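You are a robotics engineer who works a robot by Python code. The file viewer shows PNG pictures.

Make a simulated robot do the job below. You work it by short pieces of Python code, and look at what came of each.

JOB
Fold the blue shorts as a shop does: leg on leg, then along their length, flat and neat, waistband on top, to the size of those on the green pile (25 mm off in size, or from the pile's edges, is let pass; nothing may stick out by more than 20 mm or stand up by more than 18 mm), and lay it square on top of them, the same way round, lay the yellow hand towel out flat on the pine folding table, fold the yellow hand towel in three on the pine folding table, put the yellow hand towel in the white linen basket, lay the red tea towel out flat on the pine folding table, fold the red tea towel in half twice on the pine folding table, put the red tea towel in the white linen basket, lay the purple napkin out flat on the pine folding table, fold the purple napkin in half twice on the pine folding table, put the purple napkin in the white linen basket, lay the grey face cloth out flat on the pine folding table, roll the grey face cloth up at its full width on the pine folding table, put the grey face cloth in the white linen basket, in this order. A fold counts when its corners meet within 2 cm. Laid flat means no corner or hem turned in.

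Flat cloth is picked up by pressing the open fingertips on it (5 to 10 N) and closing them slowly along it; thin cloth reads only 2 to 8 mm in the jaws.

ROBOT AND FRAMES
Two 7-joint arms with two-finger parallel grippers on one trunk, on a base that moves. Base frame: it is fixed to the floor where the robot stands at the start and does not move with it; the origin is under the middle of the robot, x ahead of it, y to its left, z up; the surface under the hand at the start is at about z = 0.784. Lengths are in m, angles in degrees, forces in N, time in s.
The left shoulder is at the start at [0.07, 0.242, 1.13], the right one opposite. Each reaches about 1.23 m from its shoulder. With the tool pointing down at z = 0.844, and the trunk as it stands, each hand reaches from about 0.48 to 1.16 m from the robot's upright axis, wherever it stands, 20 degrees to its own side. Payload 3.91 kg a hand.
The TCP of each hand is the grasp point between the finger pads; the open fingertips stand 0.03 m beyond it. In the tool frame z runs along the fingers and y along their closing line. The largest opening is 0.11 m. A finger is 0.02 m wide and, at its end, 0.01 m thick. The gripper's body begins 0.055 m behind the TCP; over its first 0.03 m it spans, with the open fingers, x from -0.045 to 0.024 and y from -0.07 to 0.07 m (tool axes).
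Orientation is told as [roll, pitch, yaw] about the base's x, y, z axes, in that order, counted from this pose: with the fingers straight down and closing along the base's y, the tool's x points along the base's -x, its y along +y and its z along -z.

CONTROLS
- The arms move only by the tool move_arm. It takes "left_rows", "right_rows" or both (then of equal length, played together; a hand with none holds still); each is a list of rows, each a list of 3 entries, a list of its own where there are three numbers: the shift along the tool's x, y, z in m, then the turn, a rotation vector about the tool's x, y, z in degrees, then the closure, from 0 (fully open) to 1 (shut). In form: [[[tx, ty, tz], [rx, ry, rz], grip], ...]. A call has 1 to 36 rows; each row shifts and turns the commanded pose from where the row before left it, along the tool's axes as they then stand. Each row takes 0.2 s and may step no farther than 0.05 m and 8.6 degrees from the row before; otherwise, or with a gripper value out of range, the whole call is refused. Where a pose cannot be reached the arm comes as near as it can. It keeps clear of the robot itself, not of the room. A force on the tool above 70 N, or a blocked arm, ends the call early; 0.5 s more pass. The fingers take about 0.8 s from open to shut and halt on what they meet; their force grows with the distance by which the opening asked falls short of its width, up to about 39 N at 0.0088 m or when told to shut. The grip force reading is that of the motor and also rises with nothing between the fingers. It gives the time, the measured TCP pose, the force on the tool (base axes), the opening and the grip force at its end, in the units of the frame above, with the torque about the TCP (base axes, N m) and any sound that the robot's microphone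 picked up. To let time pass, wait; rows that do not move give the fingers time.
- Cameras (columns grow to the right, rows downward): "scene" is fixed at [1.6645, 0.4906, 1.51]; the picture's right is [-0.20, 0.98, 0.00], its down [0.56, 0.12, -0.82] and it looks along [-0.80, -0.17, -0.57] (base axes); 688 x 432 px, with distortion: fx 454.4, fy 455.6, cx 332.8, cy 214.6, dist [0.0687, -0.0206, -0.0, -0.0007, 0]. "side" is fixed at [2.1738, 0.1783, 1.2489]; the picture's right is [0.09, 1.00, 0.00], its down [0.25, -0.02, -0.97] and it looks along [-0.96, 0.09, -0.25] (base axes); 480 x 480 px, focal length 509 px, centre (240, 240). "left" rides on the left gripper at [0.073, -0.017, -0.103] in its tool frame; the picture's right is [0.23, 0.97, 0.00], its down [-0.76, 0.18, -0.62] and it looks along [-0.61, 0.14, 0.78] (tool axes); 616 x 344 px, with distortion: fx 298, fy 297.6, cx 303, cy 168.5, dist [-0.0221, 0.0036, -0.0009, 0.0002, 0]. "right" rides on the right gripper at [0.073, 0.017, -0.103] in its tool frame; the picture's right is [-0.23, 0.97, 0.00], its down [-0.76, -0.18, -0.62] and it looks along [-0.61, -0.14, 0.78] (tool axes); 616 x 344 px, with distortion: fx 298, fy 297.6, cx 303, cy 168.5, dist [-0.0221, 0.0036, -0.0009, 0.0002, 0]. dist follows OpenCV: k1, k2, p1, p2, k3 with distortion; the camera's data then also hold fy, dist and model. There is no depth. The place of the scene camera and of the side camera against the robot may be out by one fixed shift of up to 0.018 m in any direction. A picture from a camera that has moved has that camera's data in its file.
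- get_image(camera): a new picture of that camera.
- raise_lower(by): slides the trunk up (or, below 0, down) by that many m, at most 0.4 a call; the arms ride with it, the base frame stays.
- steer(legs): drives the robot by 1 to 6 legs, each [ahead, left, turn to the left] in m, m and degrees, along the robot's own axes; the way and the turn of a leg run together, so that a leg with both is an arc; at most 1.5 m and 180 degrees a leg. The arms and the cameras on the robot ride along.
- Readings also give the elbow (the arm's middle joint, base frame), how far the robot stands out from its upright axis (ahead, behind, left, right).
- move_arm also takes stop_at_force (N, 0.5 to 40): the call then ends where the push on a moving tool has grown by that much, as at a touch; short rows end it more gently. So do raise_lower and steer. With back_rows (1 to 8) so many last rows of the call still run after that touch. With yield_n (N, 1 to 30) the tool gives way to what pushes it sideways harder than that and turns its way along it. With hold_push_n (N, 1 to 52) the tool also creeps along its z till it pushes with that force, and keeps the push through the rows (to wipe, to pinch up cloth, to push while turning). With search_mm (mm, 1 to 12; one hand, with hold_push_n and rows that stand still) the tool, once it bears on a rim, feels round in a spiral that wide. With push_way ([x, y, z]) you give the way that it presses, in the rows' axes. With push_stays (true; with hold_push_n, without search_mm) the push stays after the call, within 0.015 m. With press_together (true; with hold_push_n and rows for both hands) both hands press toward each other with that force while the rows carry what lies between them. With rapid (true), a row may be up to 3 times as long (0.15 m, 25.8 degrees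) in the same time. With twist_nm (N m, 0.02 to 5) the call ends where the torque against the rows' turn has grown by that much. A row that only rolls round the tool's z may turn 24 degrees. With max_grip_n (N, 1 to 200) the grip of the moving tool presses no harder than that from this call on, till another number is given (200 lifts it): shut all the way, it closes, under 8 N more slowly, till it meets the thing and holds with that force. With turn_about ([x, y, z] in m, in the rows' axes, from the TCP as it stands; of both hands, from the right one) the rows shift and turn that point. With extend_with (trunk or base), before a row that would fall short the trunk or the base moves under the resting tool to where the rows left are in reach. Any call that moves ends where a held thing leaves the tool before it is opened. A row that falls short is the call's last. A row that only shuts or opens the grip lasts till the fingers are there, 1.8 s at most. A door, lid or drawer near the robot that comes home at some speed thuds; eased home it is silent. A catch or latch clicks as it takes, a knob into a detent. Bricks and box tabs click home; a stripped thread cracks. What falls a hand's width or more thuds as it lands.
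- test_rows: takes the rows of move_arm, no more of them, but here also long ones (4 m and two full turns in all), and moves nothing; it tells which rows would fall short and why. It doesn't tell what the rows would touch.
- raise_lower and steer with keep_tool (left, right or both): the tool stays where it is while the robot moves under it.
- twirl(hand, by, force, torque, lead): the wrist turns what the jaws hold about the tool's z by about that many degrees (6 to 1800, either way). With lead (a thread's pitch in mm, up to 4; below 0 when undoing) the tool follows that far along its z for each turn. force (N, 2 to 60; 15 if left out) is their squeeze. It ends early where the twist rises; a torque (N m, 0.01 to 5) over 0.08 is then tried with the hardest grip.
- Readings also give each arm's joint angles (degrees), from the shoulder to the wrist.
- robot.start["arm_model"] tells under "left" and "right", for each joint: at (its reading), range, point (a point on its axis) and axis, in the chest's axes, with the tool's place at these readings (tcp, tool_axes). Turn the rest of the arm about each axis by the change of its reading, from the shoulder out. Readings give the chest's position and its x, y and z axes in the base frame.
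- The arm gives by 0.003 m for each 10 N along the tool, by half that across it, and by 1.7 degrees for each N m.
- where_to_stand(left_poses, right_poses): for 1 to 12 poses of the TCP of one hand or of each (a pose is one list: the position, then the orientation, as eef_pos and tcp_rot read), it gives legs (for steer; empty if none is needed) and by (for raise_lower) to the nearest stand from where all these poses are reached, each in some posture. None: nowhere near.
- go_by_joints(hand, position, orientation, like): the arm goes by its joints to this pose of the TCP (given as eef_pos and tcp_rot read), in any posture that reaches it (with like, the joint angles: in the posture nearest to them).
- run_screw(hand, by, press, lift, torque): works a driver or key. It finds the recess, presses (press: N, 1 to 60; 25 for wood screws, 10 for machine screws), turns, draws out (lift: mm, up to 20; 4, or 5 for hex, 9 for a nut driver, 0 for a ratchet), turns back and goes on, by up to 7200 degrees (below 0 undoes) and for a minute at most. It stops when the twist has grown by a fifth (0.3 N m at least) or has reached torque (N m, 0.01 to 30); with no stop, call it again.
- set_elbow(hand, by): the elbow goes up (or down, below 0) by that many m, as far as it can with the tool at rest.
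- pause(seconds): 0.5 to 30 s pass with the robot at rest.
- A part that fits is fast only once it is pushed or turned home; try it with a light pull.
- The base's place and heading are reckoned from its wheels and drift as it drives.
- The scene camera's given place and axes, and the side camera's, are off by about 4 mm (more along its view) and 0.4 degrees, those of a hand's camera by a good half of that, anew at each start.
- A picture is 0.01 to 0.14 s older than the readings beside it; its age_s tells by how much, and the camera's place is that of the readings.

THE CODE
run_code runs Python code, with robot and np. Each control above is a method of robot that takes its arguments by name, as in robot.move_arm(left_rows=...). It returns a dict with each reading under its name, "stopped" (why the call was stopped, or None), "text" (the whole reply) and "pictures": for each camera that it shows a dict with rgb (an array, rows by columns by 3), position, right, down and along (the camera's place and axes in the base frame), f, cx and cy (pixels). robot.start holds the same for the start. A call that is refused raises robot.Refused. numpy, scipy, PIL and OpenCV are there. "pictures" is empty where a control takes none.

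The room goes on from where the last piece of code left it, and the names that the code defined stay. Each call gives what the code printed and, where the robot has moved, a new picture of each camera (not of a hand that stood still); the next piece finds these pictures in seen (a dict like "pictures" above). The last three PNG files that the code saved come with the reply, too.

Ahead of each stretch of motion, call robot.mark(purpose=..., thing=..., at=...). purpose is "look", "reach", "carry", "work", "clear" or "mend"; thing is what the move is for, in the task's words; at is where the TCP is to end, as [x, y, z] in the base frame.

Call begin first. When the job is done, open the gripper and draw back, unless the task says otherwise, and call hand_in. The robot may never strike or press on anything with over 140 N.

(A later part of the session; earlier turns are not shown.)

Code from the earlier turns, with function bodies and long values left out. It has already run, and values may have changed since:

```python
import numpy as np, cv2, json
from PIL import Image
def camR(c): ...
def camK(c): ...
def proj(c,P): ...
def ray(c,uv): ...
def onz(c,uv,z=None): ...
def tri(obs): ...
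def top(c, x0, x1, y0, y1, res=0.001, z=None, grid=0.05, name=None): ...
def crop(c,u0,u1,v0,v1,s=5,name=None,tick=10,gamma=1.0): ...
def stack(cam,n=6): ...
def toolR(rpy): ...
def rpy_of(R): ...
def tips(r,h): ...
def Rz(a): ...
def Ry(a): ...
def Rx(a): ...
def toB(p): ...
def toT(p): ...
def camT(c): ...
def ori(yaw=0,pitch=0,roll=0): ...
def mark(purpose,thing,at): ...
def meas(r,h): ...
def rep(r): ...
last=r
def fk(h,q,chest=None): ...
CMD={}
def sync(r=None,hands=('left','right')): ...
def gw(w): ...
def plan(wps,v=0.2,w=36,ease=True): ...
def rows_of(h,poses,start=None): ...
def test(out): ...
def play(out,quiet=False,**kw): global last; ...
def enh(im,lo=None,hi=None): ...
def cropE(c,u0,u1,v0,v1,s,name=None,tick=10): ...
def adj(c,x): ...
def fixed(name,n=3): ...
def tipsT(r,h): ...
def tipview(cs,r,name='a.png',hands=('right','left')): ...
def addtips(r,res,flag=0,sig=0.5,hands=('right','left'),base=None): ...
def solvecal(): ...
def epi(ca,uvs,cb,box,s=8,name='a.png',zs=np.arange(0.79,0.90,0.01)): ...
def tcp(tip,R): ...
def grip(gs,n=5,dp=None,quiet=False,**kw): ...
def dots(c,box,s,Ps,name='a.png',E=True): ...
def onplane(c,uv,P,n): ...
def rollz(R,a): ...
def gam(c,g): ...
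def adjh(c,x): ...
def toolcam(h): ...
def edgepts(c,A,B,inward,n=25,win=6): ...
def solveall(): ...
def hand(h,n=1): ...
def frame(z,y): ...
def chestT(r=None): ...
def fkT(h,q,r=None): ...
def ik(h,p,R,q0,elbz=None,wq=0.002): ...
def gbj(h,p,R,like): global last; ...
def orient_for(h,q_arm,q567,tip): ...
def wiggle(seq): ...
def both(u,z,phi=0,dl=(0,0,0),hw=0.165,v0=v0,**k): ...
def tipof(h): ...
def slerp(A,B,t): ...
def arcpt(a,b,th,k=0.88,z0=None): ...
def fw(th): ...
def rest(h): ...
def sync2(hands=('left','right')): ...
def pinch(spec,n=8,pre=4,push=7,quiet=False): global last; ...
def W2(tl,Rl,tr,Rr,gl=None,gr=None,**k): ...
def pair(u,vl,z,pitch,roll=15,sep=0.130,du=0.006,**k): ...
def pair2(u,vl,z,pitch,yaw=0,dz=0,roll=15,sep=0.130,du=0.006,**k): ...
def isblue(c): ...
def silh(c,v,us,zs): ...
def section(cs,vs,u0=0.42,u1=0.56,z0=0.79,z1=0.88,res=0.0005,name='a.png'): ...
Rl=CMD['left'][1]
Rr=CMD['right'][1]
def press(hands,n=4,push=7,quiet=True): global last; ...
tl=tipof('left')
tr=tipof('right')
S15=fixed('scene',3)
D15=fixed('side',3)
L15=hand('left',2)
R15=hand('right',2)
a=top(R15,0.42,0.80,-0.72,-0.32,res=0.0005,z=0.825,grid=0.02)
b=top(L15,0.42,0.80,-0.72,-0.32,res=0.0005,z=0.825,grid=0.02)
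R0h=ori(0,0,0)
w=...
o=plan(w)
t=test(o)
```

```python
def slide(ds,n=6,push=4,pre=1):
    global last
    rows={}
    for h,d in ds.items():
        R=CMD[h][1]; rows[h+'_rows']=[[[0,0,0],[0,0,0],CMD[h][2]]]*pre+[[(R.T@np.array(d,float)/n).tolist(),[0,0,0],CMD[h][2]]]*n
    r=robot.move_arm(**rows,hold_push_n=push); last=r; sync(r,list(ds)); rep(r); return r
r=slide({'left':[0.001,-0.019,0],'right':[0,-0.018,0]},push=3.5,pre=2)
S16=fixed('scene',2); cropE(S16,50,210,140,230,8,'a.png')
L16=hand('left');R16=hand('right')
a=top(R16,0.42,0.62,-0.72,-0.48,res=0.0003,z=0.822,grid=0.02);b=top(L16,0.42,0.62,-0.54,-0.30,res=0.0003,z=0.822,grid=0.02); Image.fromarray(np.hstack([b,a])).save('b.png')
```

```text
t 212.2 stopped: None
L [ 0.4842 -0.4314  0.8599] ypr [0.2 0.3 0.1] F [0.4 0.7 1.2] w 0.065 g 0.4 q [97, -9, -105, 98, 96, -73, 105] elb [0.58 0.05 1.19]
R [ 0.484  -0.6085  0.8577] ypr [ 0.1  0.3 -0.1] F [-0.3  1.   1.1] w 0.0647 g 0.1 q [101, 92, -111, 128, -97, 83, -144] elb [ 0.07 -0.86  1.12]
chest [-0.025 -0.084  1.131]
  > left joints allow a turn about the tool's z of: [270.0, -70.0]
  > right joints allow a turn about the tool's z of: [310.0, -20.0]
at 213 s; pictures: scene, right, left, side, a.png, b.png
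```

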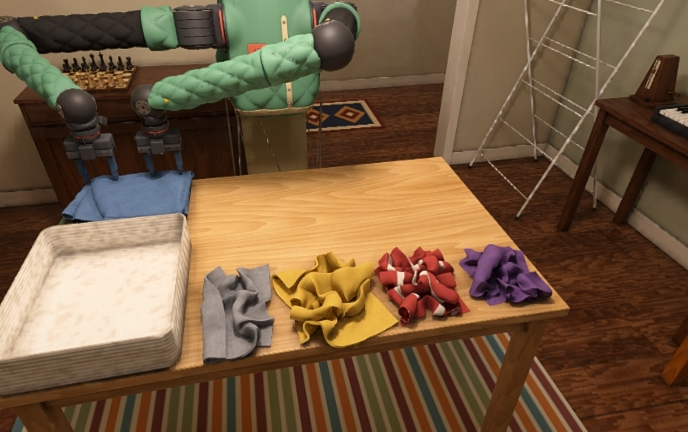

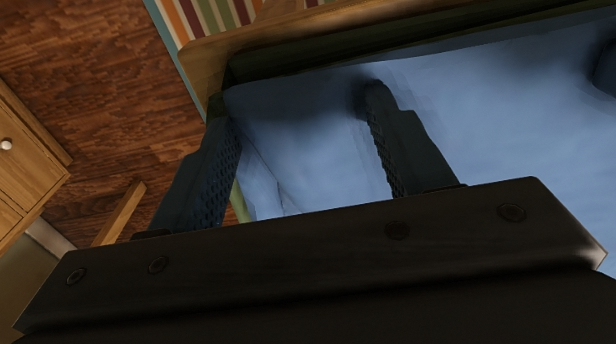

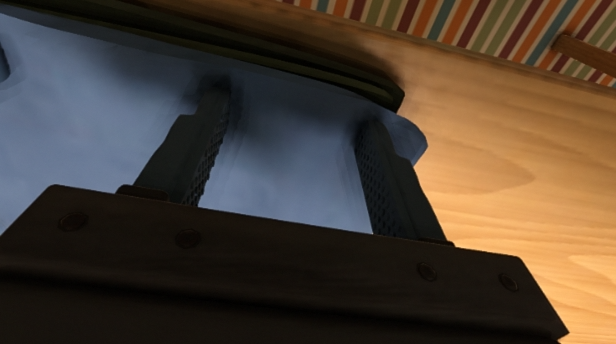

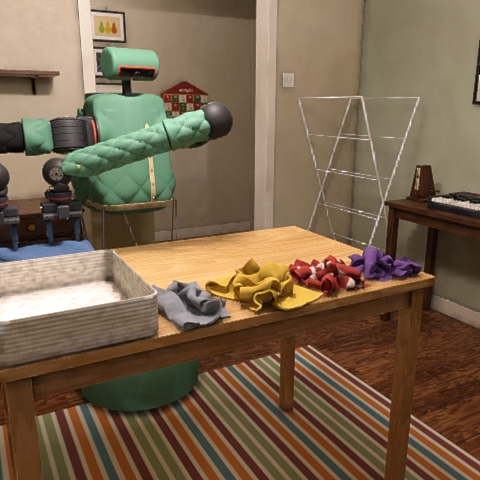

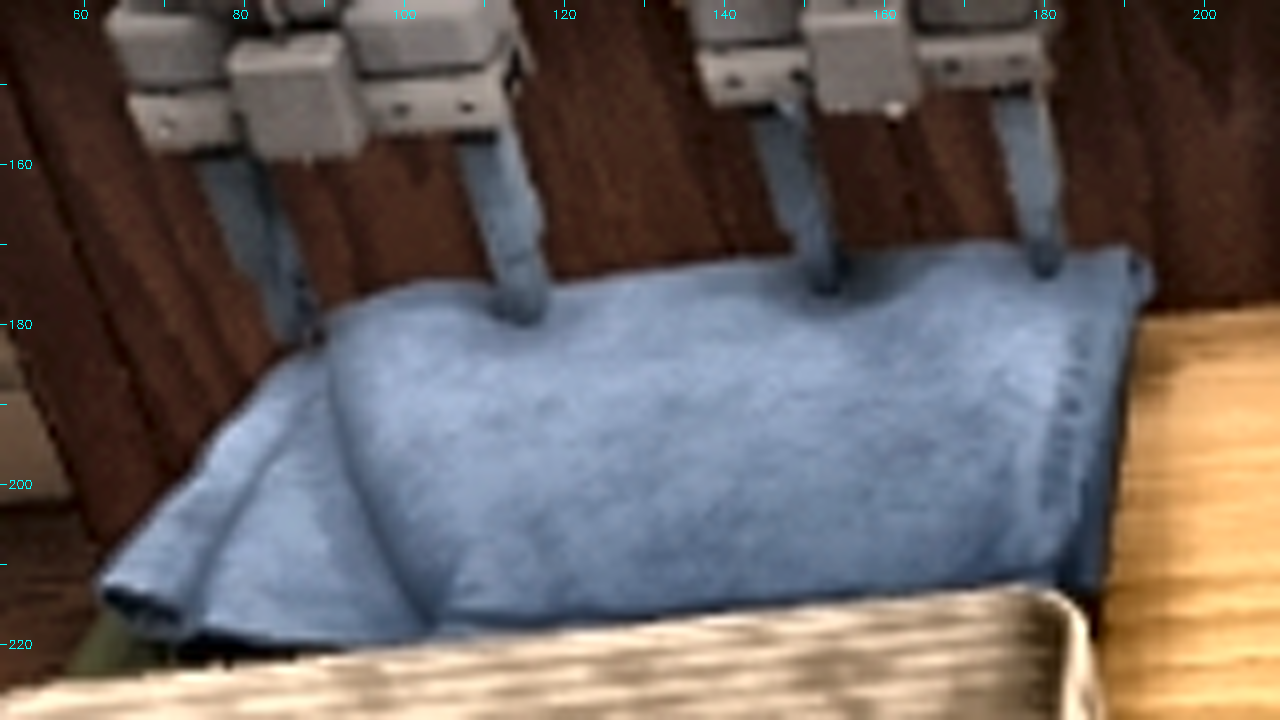

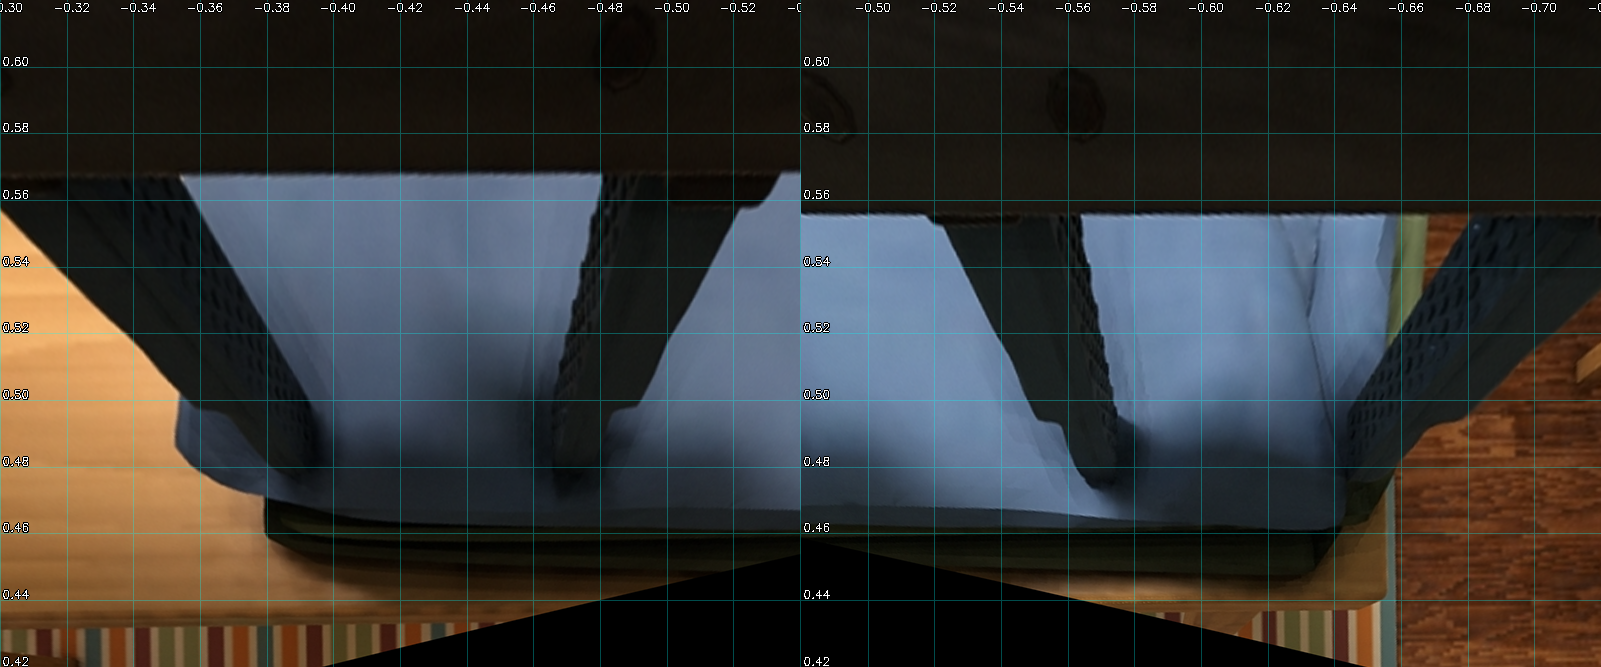

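```python
Rq=ori(-80,0,0)
mark('mend','blue shorts',[0.507,-0.361,0.837])
w=[W2([0.488,-0.41,0.875],ori(-15),[0.486,-0.60,0.88],R0h,None,None,v=0.12),
   W2([0.505,-0.332,0.865],ori(-65),[0.47,-0.575,0.95],ori(0,5),gw(0.024),gw(0.09)),
   W2([0.507,-0.330,0.807],ori(-88),[0.46,-0.56,0.98],ori(0,5),gw(0.022),gw(0.11),v=0.1),
   W2([0.507,-0.362,0.807],ori(-88),[0.46,-0.56,0.98],ori(0,5),v=0.03)]
r=play(plan(w))
S16=fixed('scene',2); R16=hand('right')
a=top(R16,0.42,0.72,-0.72,-0.30,res=0.0004,z=0.825,grid=0.02,name='b.png')
```

```text
t 216.7 stopped: None
L [ 0.5089 -0.3609  0.8365] ypr [-88.   -0.2   0.1] F [ 0.4  1.1 -0.1] w 0.0218 g 0.2 q [94, -1, -105, 103, 90, -74, 16] elb [0.59 0.12 1.16]
R [ 0.4608 -0.5594  1.0083] ypr [-0.1  4.6 -0.1] F [0.7 0.1 0.3] w 0.1099 g 0.1 q [107, 90, -98, 132, -81, 100, -137] elb [ 0.1  -0.86  1.14]
chest [-0.025 -0.084  1.133]
  > left joints allow a turn about the tool's z of: [180.0, -160.0]
  > right joints allow a turn about the tool's z of: [310.0, -30.0]
at 217 s; pictures: scene, right, left, side, b.png
```

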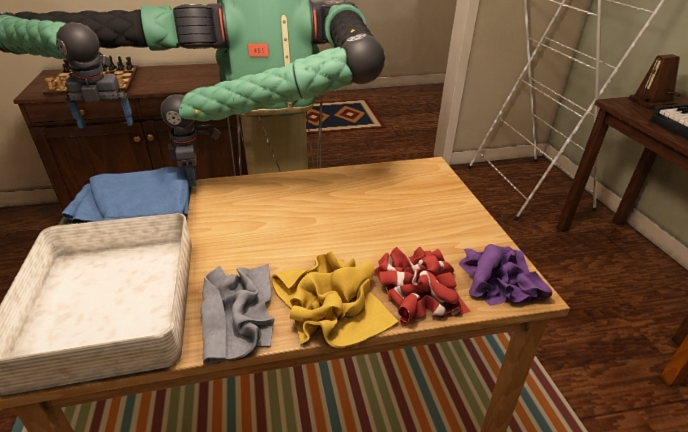

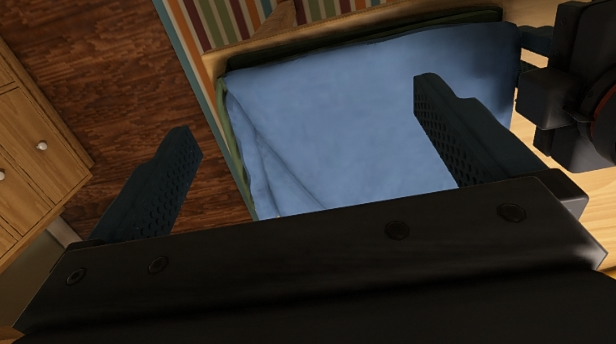

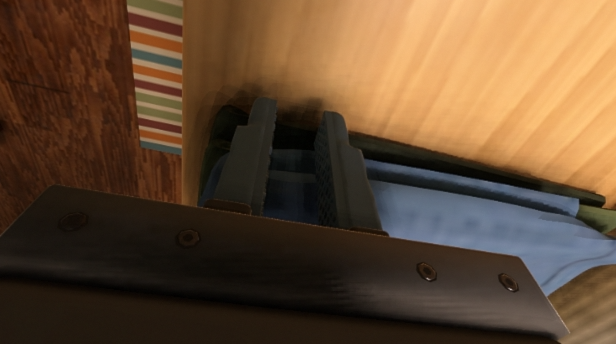

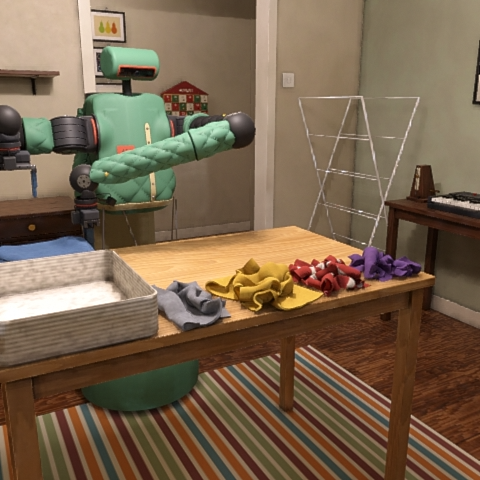

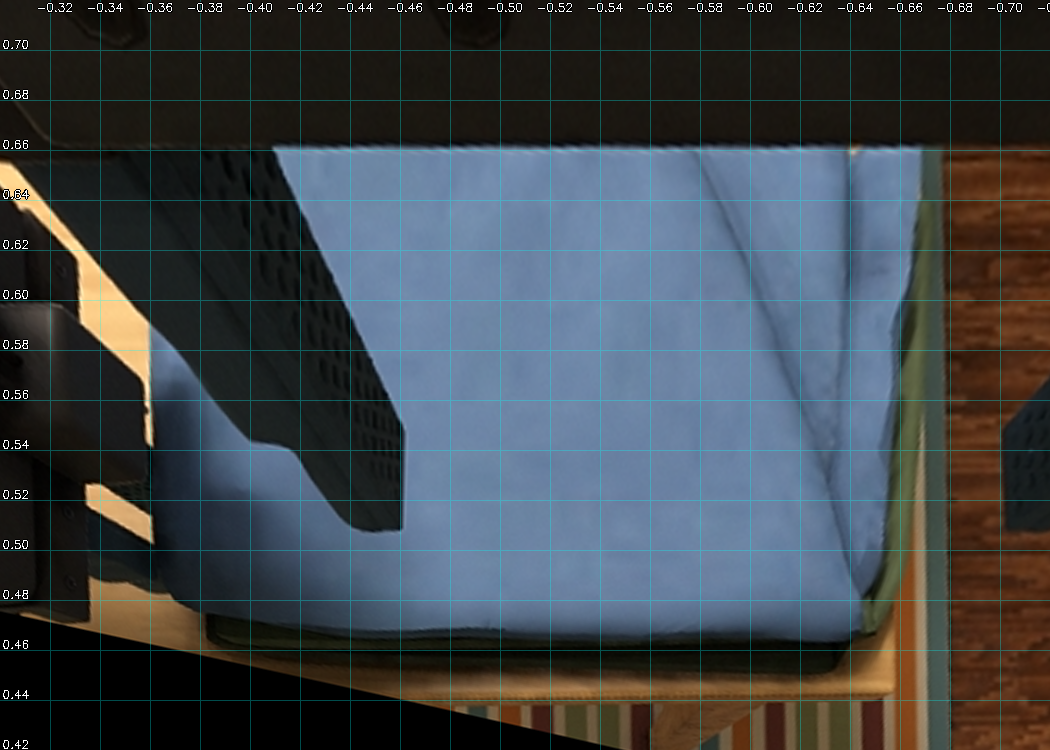

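```python
mark('clear','blue shorts',[0.58,-0.27,1.0])
w=[{'left':(tcp([0.508,-0.340,0.815],ori(-88)),None,None),'v':0.08},{'left':(tcp([0.58,-0.27,0.95],ori(-85,3)),ori(-85,3),gw(0.11))}]
r=play(plan(w))
S15=fixed('scene',3);D15=fixed('side',3);L15=hand('left',2);R15=hand('right',2)
a=top(R15,0.42,0.80,-0.72,-0.32,res=0.0005,z=0.83,grid=0.02);b=top(L15,0.42,0.80,-0.72,-0.32,res=0.0005,z=0.83,grid=0.02); Image.fromarray(np.hstack([b,a])).save('b.png')
section([S15,D15,R15,L15],[-0.38,-0.40,-0.43,-0.50,-0.58])
a=cropE(S15,50,210,150,230,8);b=cropE(D15,0,160,220,270,8); Image.fromarray(np.vstack([a,b])).save('c.png')
```

```text
t 218.9 stopped: None
L [ 0.583  -0.2725  0.9802] ypr [-84.9   2.7   0.1] F [ 0.2  0.6 -0.8] w 0.1101 g 0.0 q [103, 10, -99, 105, 101, -83, 8] elb [0.58 0.22 1.24]
R [ 0.4607 -0.5596  1.0082] ypr [-0.1  4.6 -0.1] F [ 0.3  0.1 -1. ] w 0.1099 g 0.1 q [107, 90, -98, 132, -81, 101, -137] elb [ 0.09 -0.86  1.13]
chest [-0.023 -0.082  1.13 ]
  > left joints allow a turn about the tool's z of: [180.0, -190.0]
  ! off left [ 0.0029 -0.0009  0.0002] 0.3
at 219 s; pictures: scene, left, side, b.png, a.png, c.png
```

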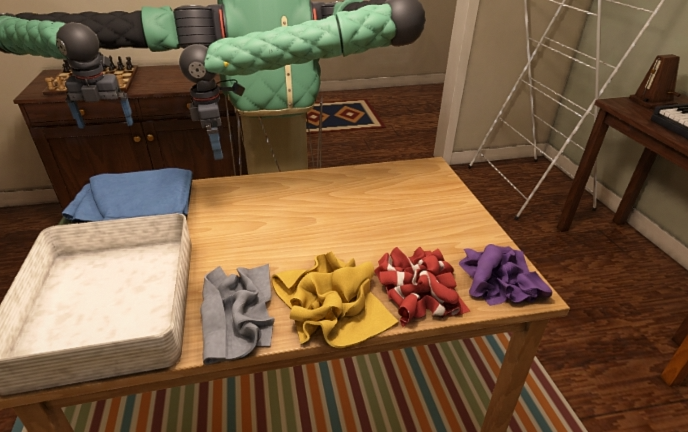

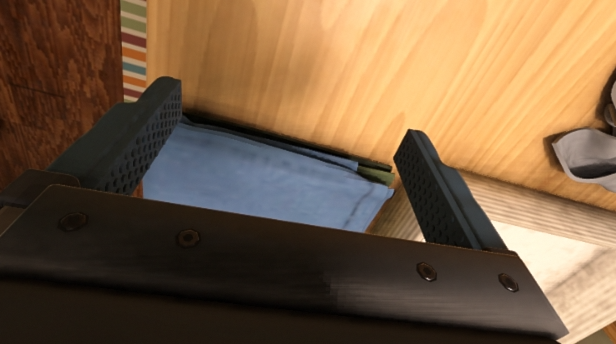

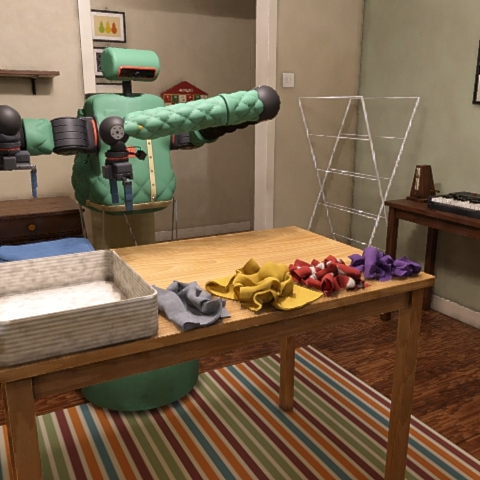

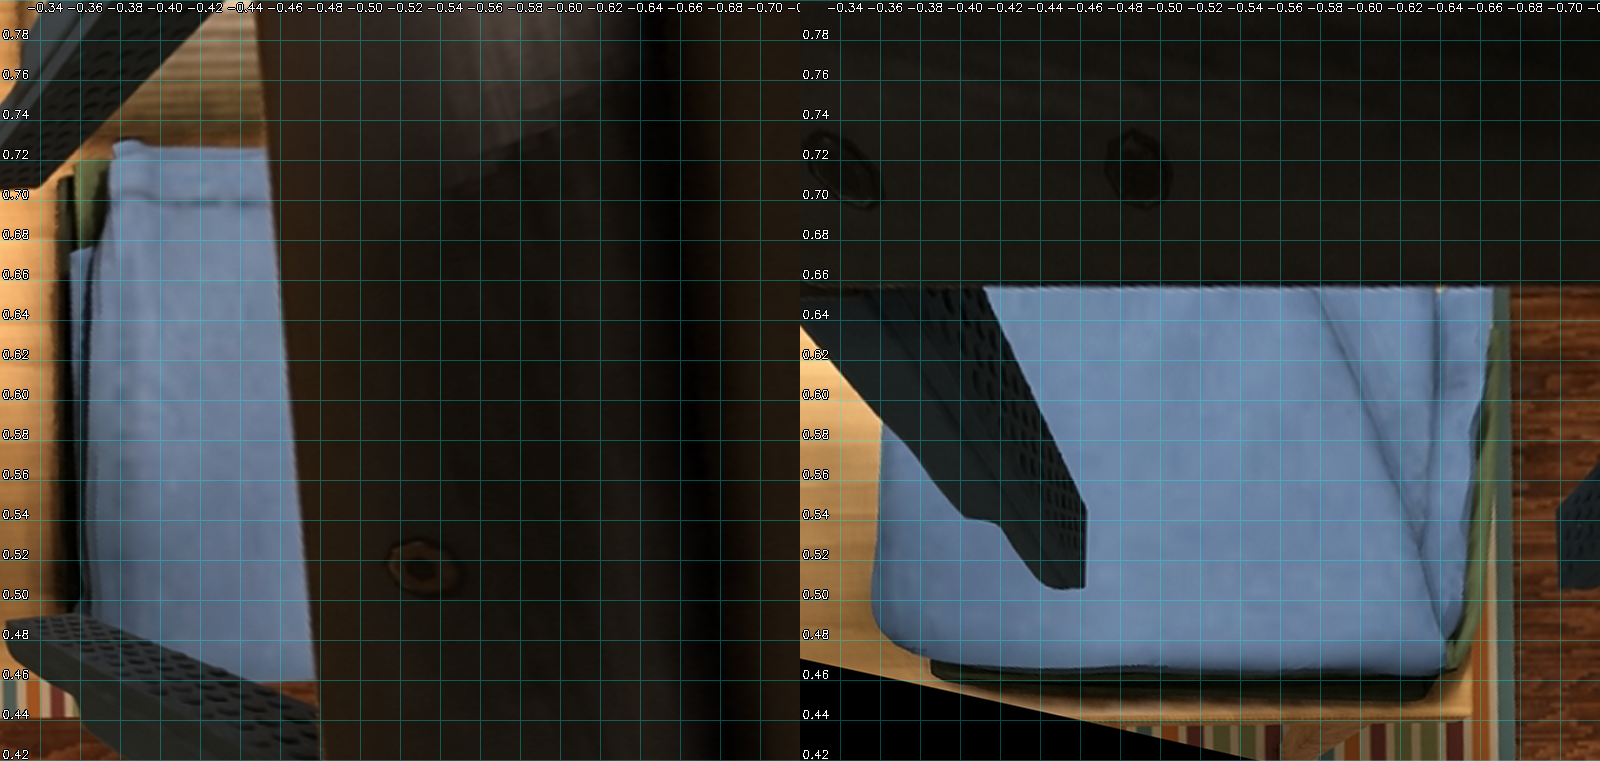

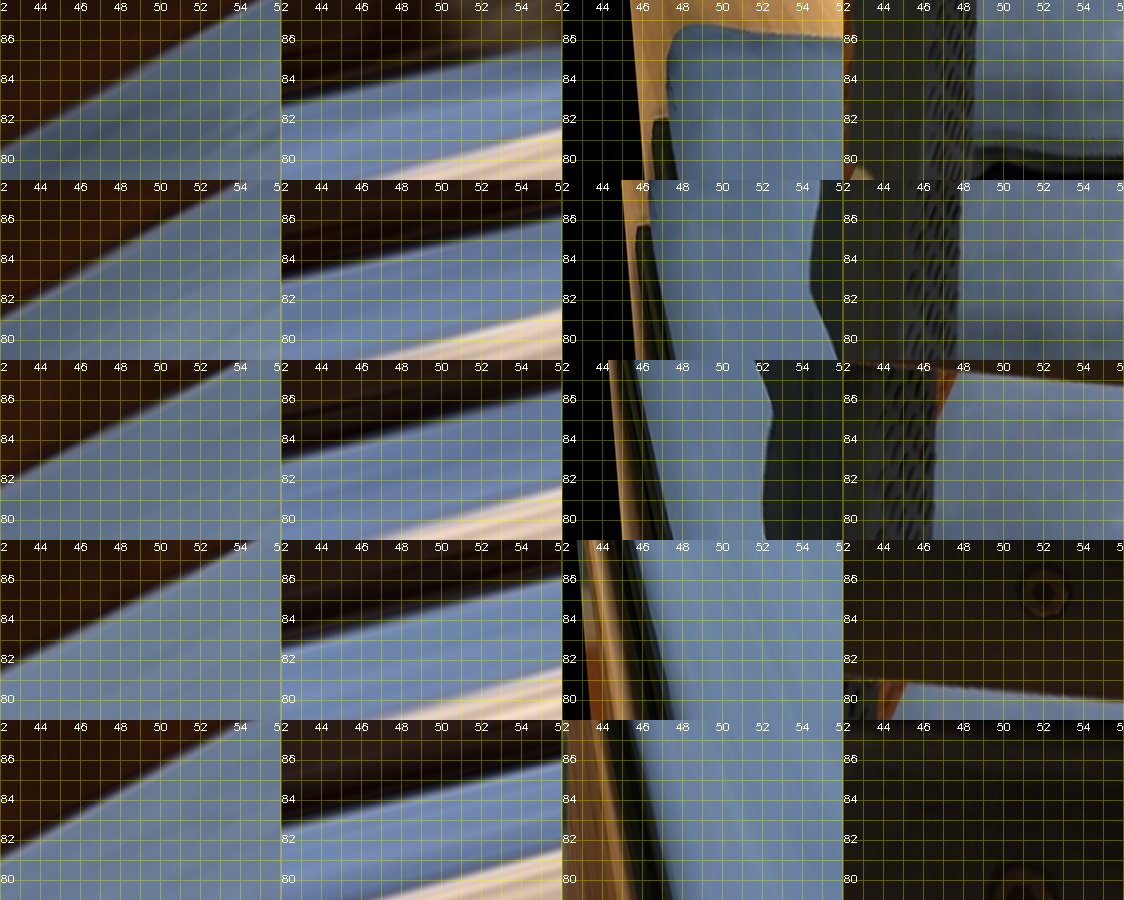

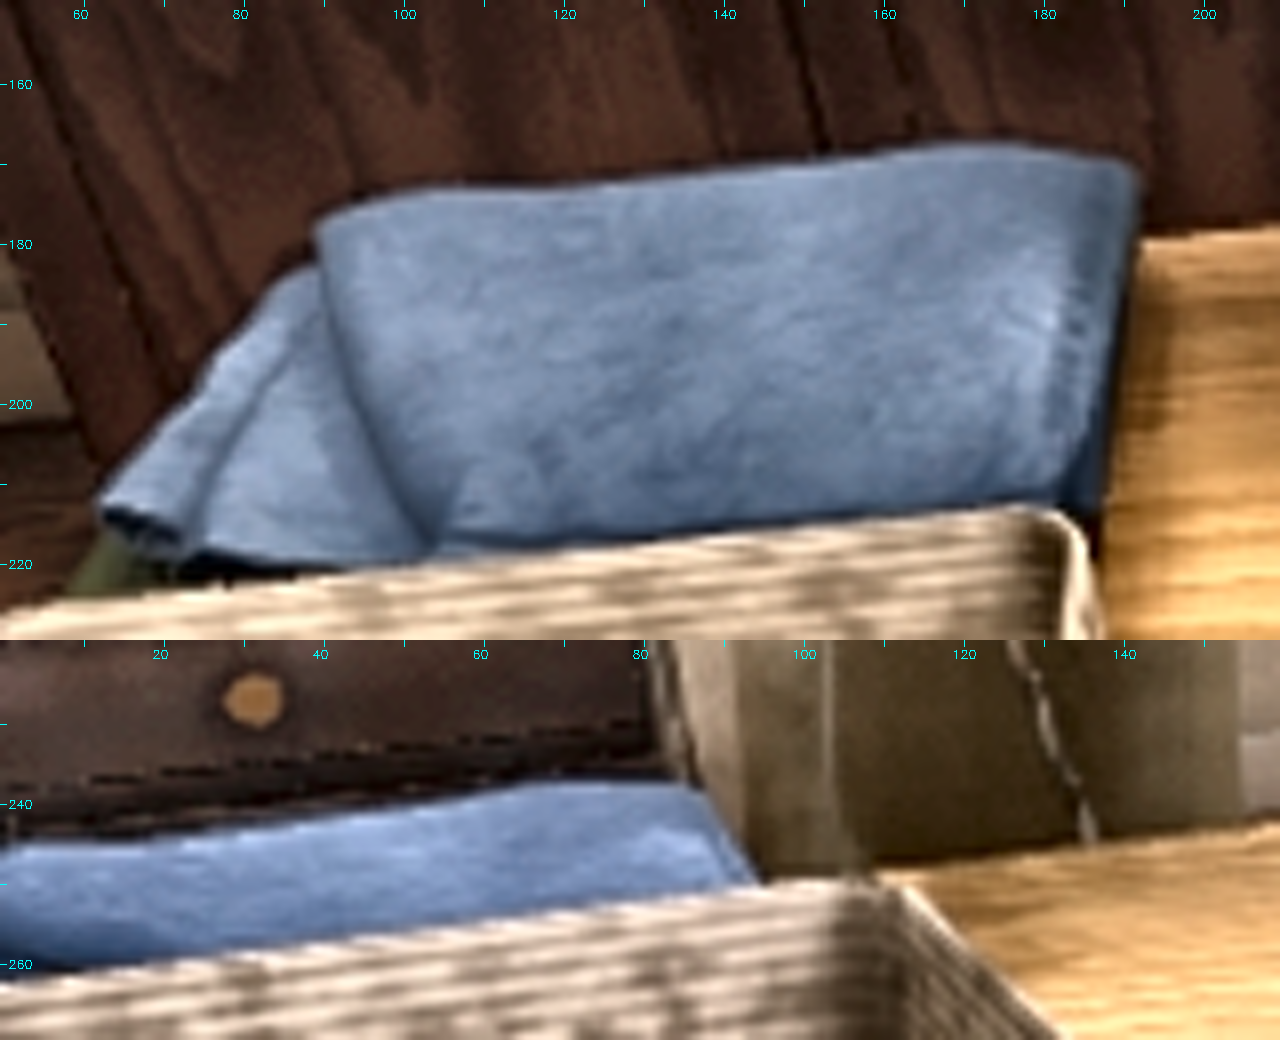

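```python
sync2()
mark('mend','blue shorts',[0.648,-0.69,0.85])
o=plan([{'right':(tcp([0.635,-0.685,0.88],ori(-15)),ori(-15),gw(0.004))}]); print(test(o)); r=play(o)
R16=hand('right',2)
a=top(R16,0.56,0.78,-0.74,-0.50,res=0.0003,z=0.82,grid=0.02,name='b.png')
```

```text
every row is in reach
t 220.8 stopped: None
L [ 0.5826 -0.2726  0.9796] ypr [-85.2   2.8   0. ] F [-0.6 -0.4  0.1] w 0.1101 g 0.0 q [103, 10, -99, 105, 101, -83, 8] elb [0.58 0.22 1.24]
R [ 0.6355 -0.6825  0.9082] ypr [-14.5   0.3   0.2] F [ 0.6 -0.   0. ] w 0.0033 g 0.0 q [102, 81, -107, 106, -89, 85, -141] elb [ 0.18 -0.85  1.14]
chest [-0.023 -0.082  1.132]
  > right joints allow a turn about the tool's z of: [310.0, -30.0]
  ! off right [ 0.0005  0.0025 -0.0018] 0.6
at 221 s; pictures: scene, right, side, b.png
```

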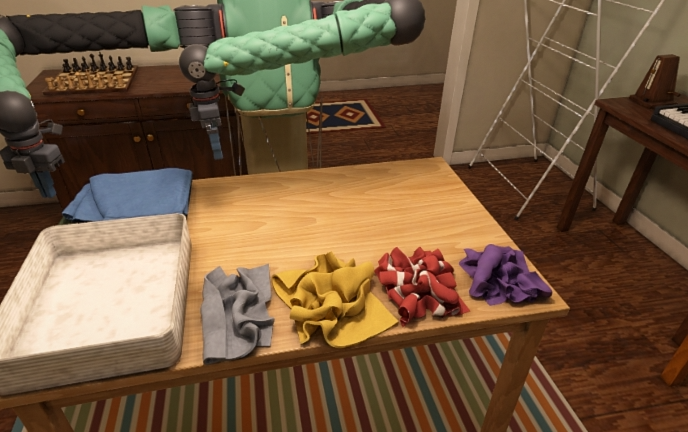

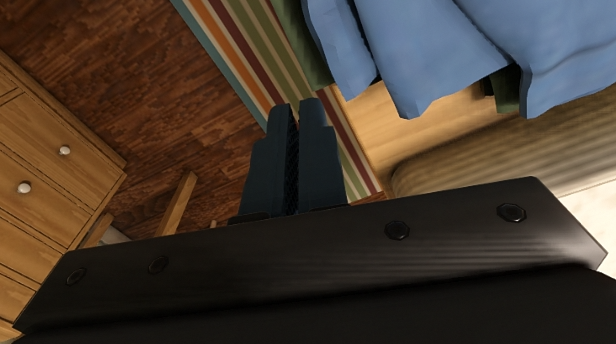

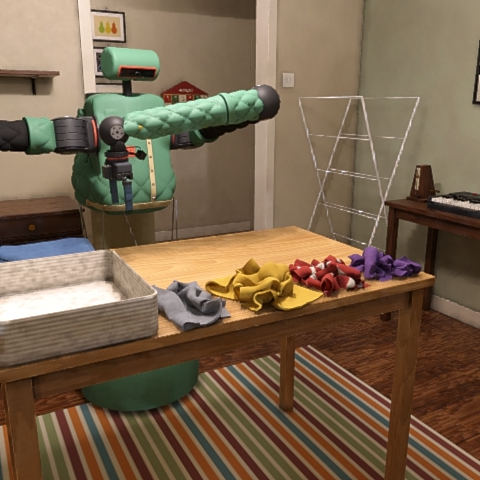

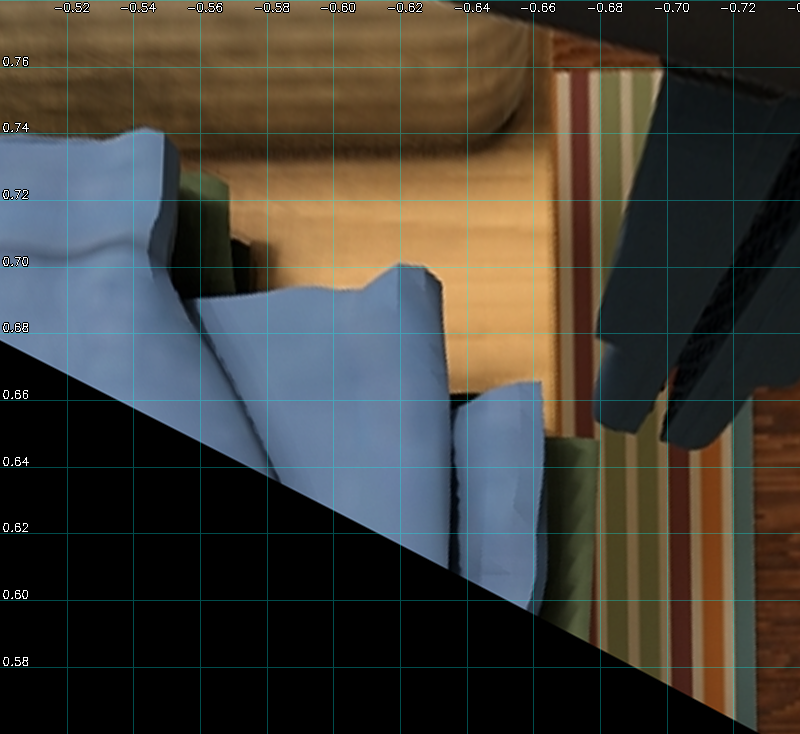

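```python
Rn=ori(0,0,6)
mark('mend','blue shorts',[0.598,-0.643,0.852])
r=play(plan([{'right':(tcp([0.60,-0.645,0.85],Rn),Rn,gw(0.054))},{'right':(tcp([0.598,-0.640,0.826],Rn),Rn,None),'v':0.07}]),quiet=True)
r=pinch({'right':([0,-0.004,0],ori(0,0,10))},n=8,pre=4,push=6)
R16=hand('right',1); cropE(gam(R16,.8),150,470,0,220,4,'a.png')
S16=fixed('scene',2); cropE(S16,50,210,150,230,8,'b.png')
```

```text
t 225.5 stopped: None
L [ 0.5828 -0.2723  0.9795] ypr [-85.2   2.8   0. ] F [ 0.1 -0.1 -0.9] w 0.1101 g 0.1 q [103, 10, -99, 105, 101, -83, 8] elb [0.58 0.22 1.24]
R [ 0.5975 -0.6459  0.849 ] ypr [ 0.1  0.  10.4] F [-0.8  5.2  6.1] w 0.0043 g 38.6 q [96, 84, -108, 109, -84, 75, -156] elb [ 0.15 -0.86  1.13]
chest [-0.023 -0.082  1.131]
  > right joints allow a turn about the tool's z of: [320.0, -10.0]
right tip [ 0.5975 -0.6405  0.8195]
at 226 s; pictures: scene, right, side, a.png, b.png
```

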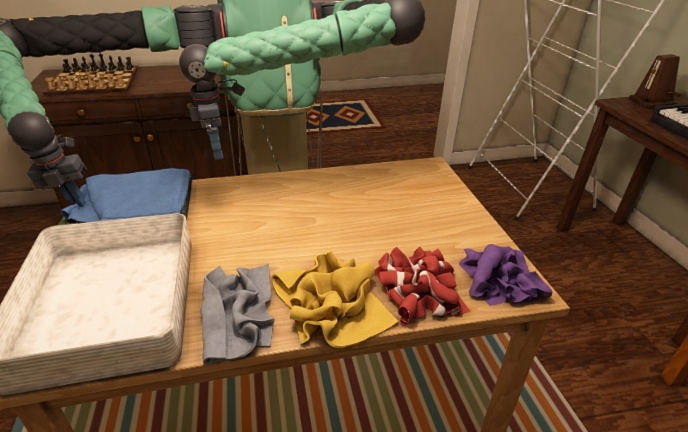

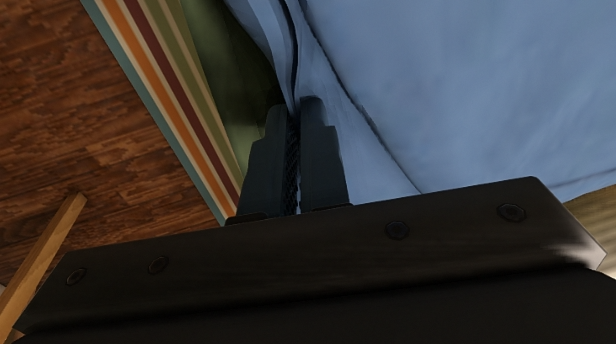

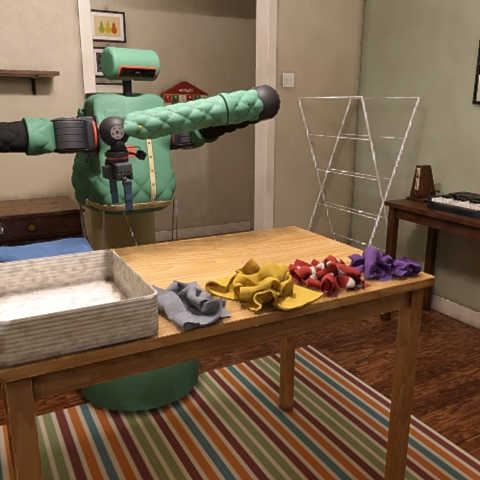

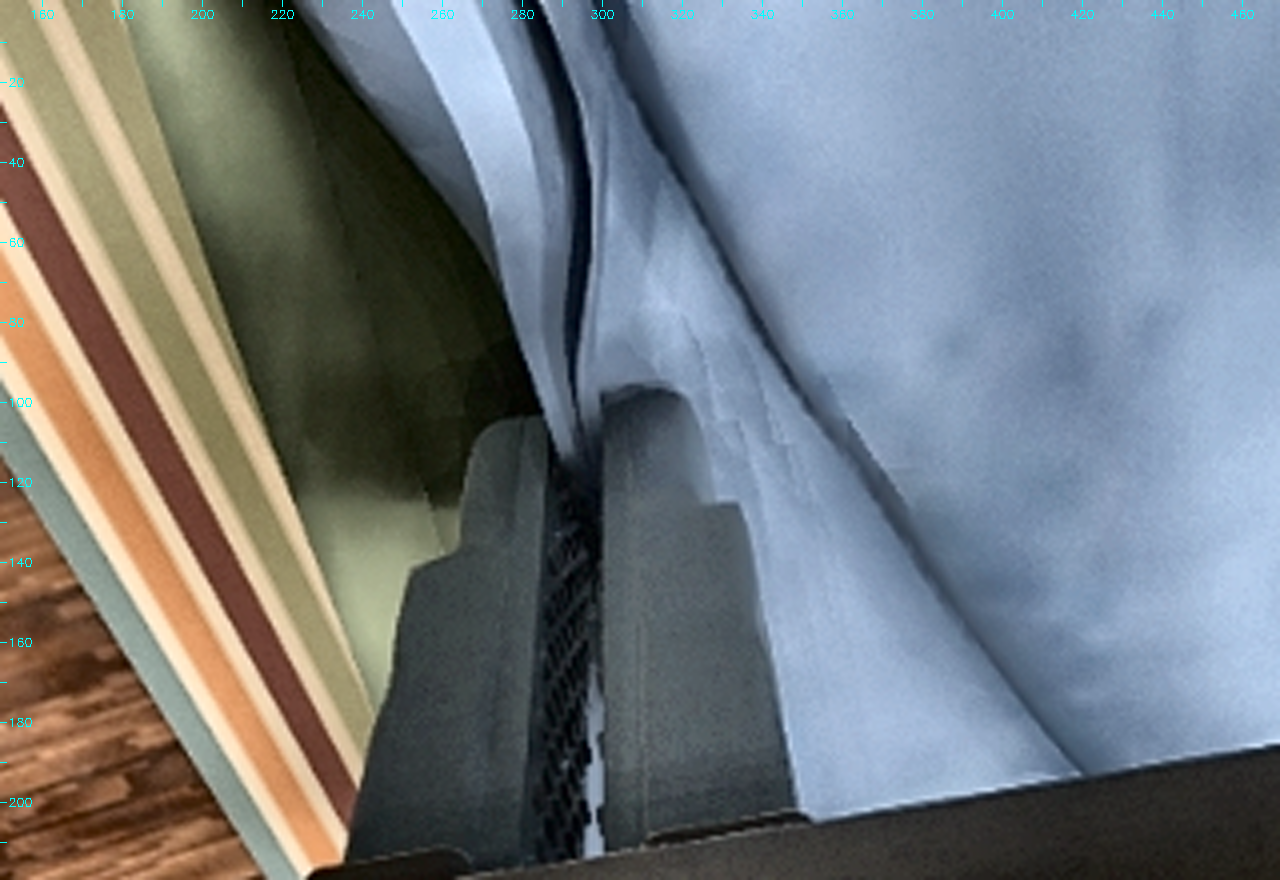

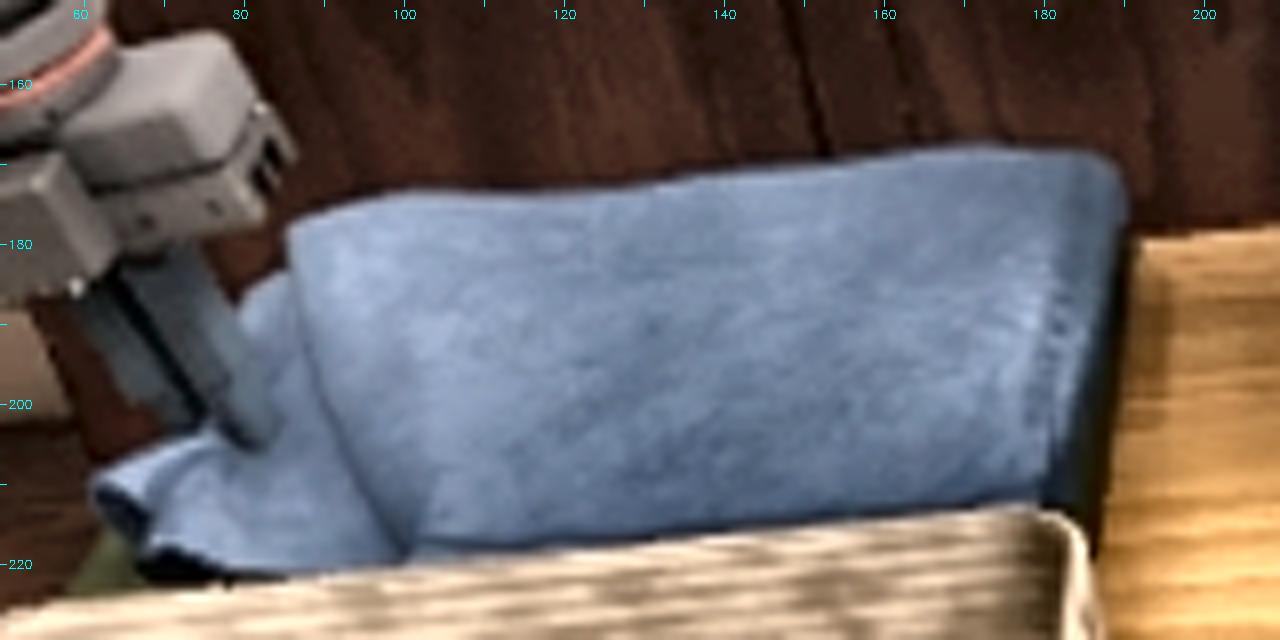

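```python
t0=tipof('right'); Rn2=ori(0,0,22)
w=[{'right':(tcp(t0+[0,-0.007,0.005],Rn2),Rn2,None),'n':3},
   {'right':(tcp(t0+[0,-0.018,0.001],Rn2),Rn2,gw(0.026)),'n':3},
   {'right':(tcp([t0[0],-0.684,0.820],Rn2),Rn2,gw(0.03)),'v':0.04}]
r=play(plan(w),quiet=True)
press(['right'],3,4)
t0=tipof('right')
mark('clear','blue shorts',[0.53,-0.60,1.0])
r=play(plan([{'right':(tcp(t0+[0,-0.012,0.05],Rn2),Rn2,None),'v':0.12},{'right':(tcp([0.53,-0.60,0.99],ori(0,6)),ori(0,6),gw(0.11))}]))
S15=fixed('scene',3);D15=fixed('side',3);L15=hand('left',2);R15=hand('right',2)
a=top(R15,0.42,0.80,-0.72,-0.32,res=0.0005,z=0.822,grid=0.02);b=top(L15,0.42,0.80,-0.72,-0.32,res=0.0005,z=0.822,grid=0.02); Image.fromarray(np.hstack([b,a])).save('b.png')
a=cropE(S15,50,210,150,230,8);b=cropE(D15,0,160,220,270,8); Image.fromarray(np.vstack([a,b])).save('c.png')
```

```text
[('right', array([ 0.5968, -0.6842,  0.8172]), array([0.3, 1.2, 4. ]))]
t 231.2 stopped: None
L [ 0.5821 -0.2714  0.9797] ypr [-85.2   2.8   0. ] F [0.  0.1 0.8] w 0.1101 g 0.1 q [103, 10, -99, 105, 101, -83, 8] elb [0.58 0.22 1.24]
R [ 0.5316 -0.6014  1.0194] ypr [-0.1  5.8 -0.3] F [-0.3 -0.8 -0.1] w 0.11 g 0.1 q [101, 85, -92, 121, -82, 102, -143] elb [ 0.14 -0.86  1.14]
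chest [-0.023 -0.082  1.13 ]
  > right joints allow a turn about the tool's z of: [310.0, -20.0]
at 231 s; pictures: scene, right, side, b.png, c.png
```

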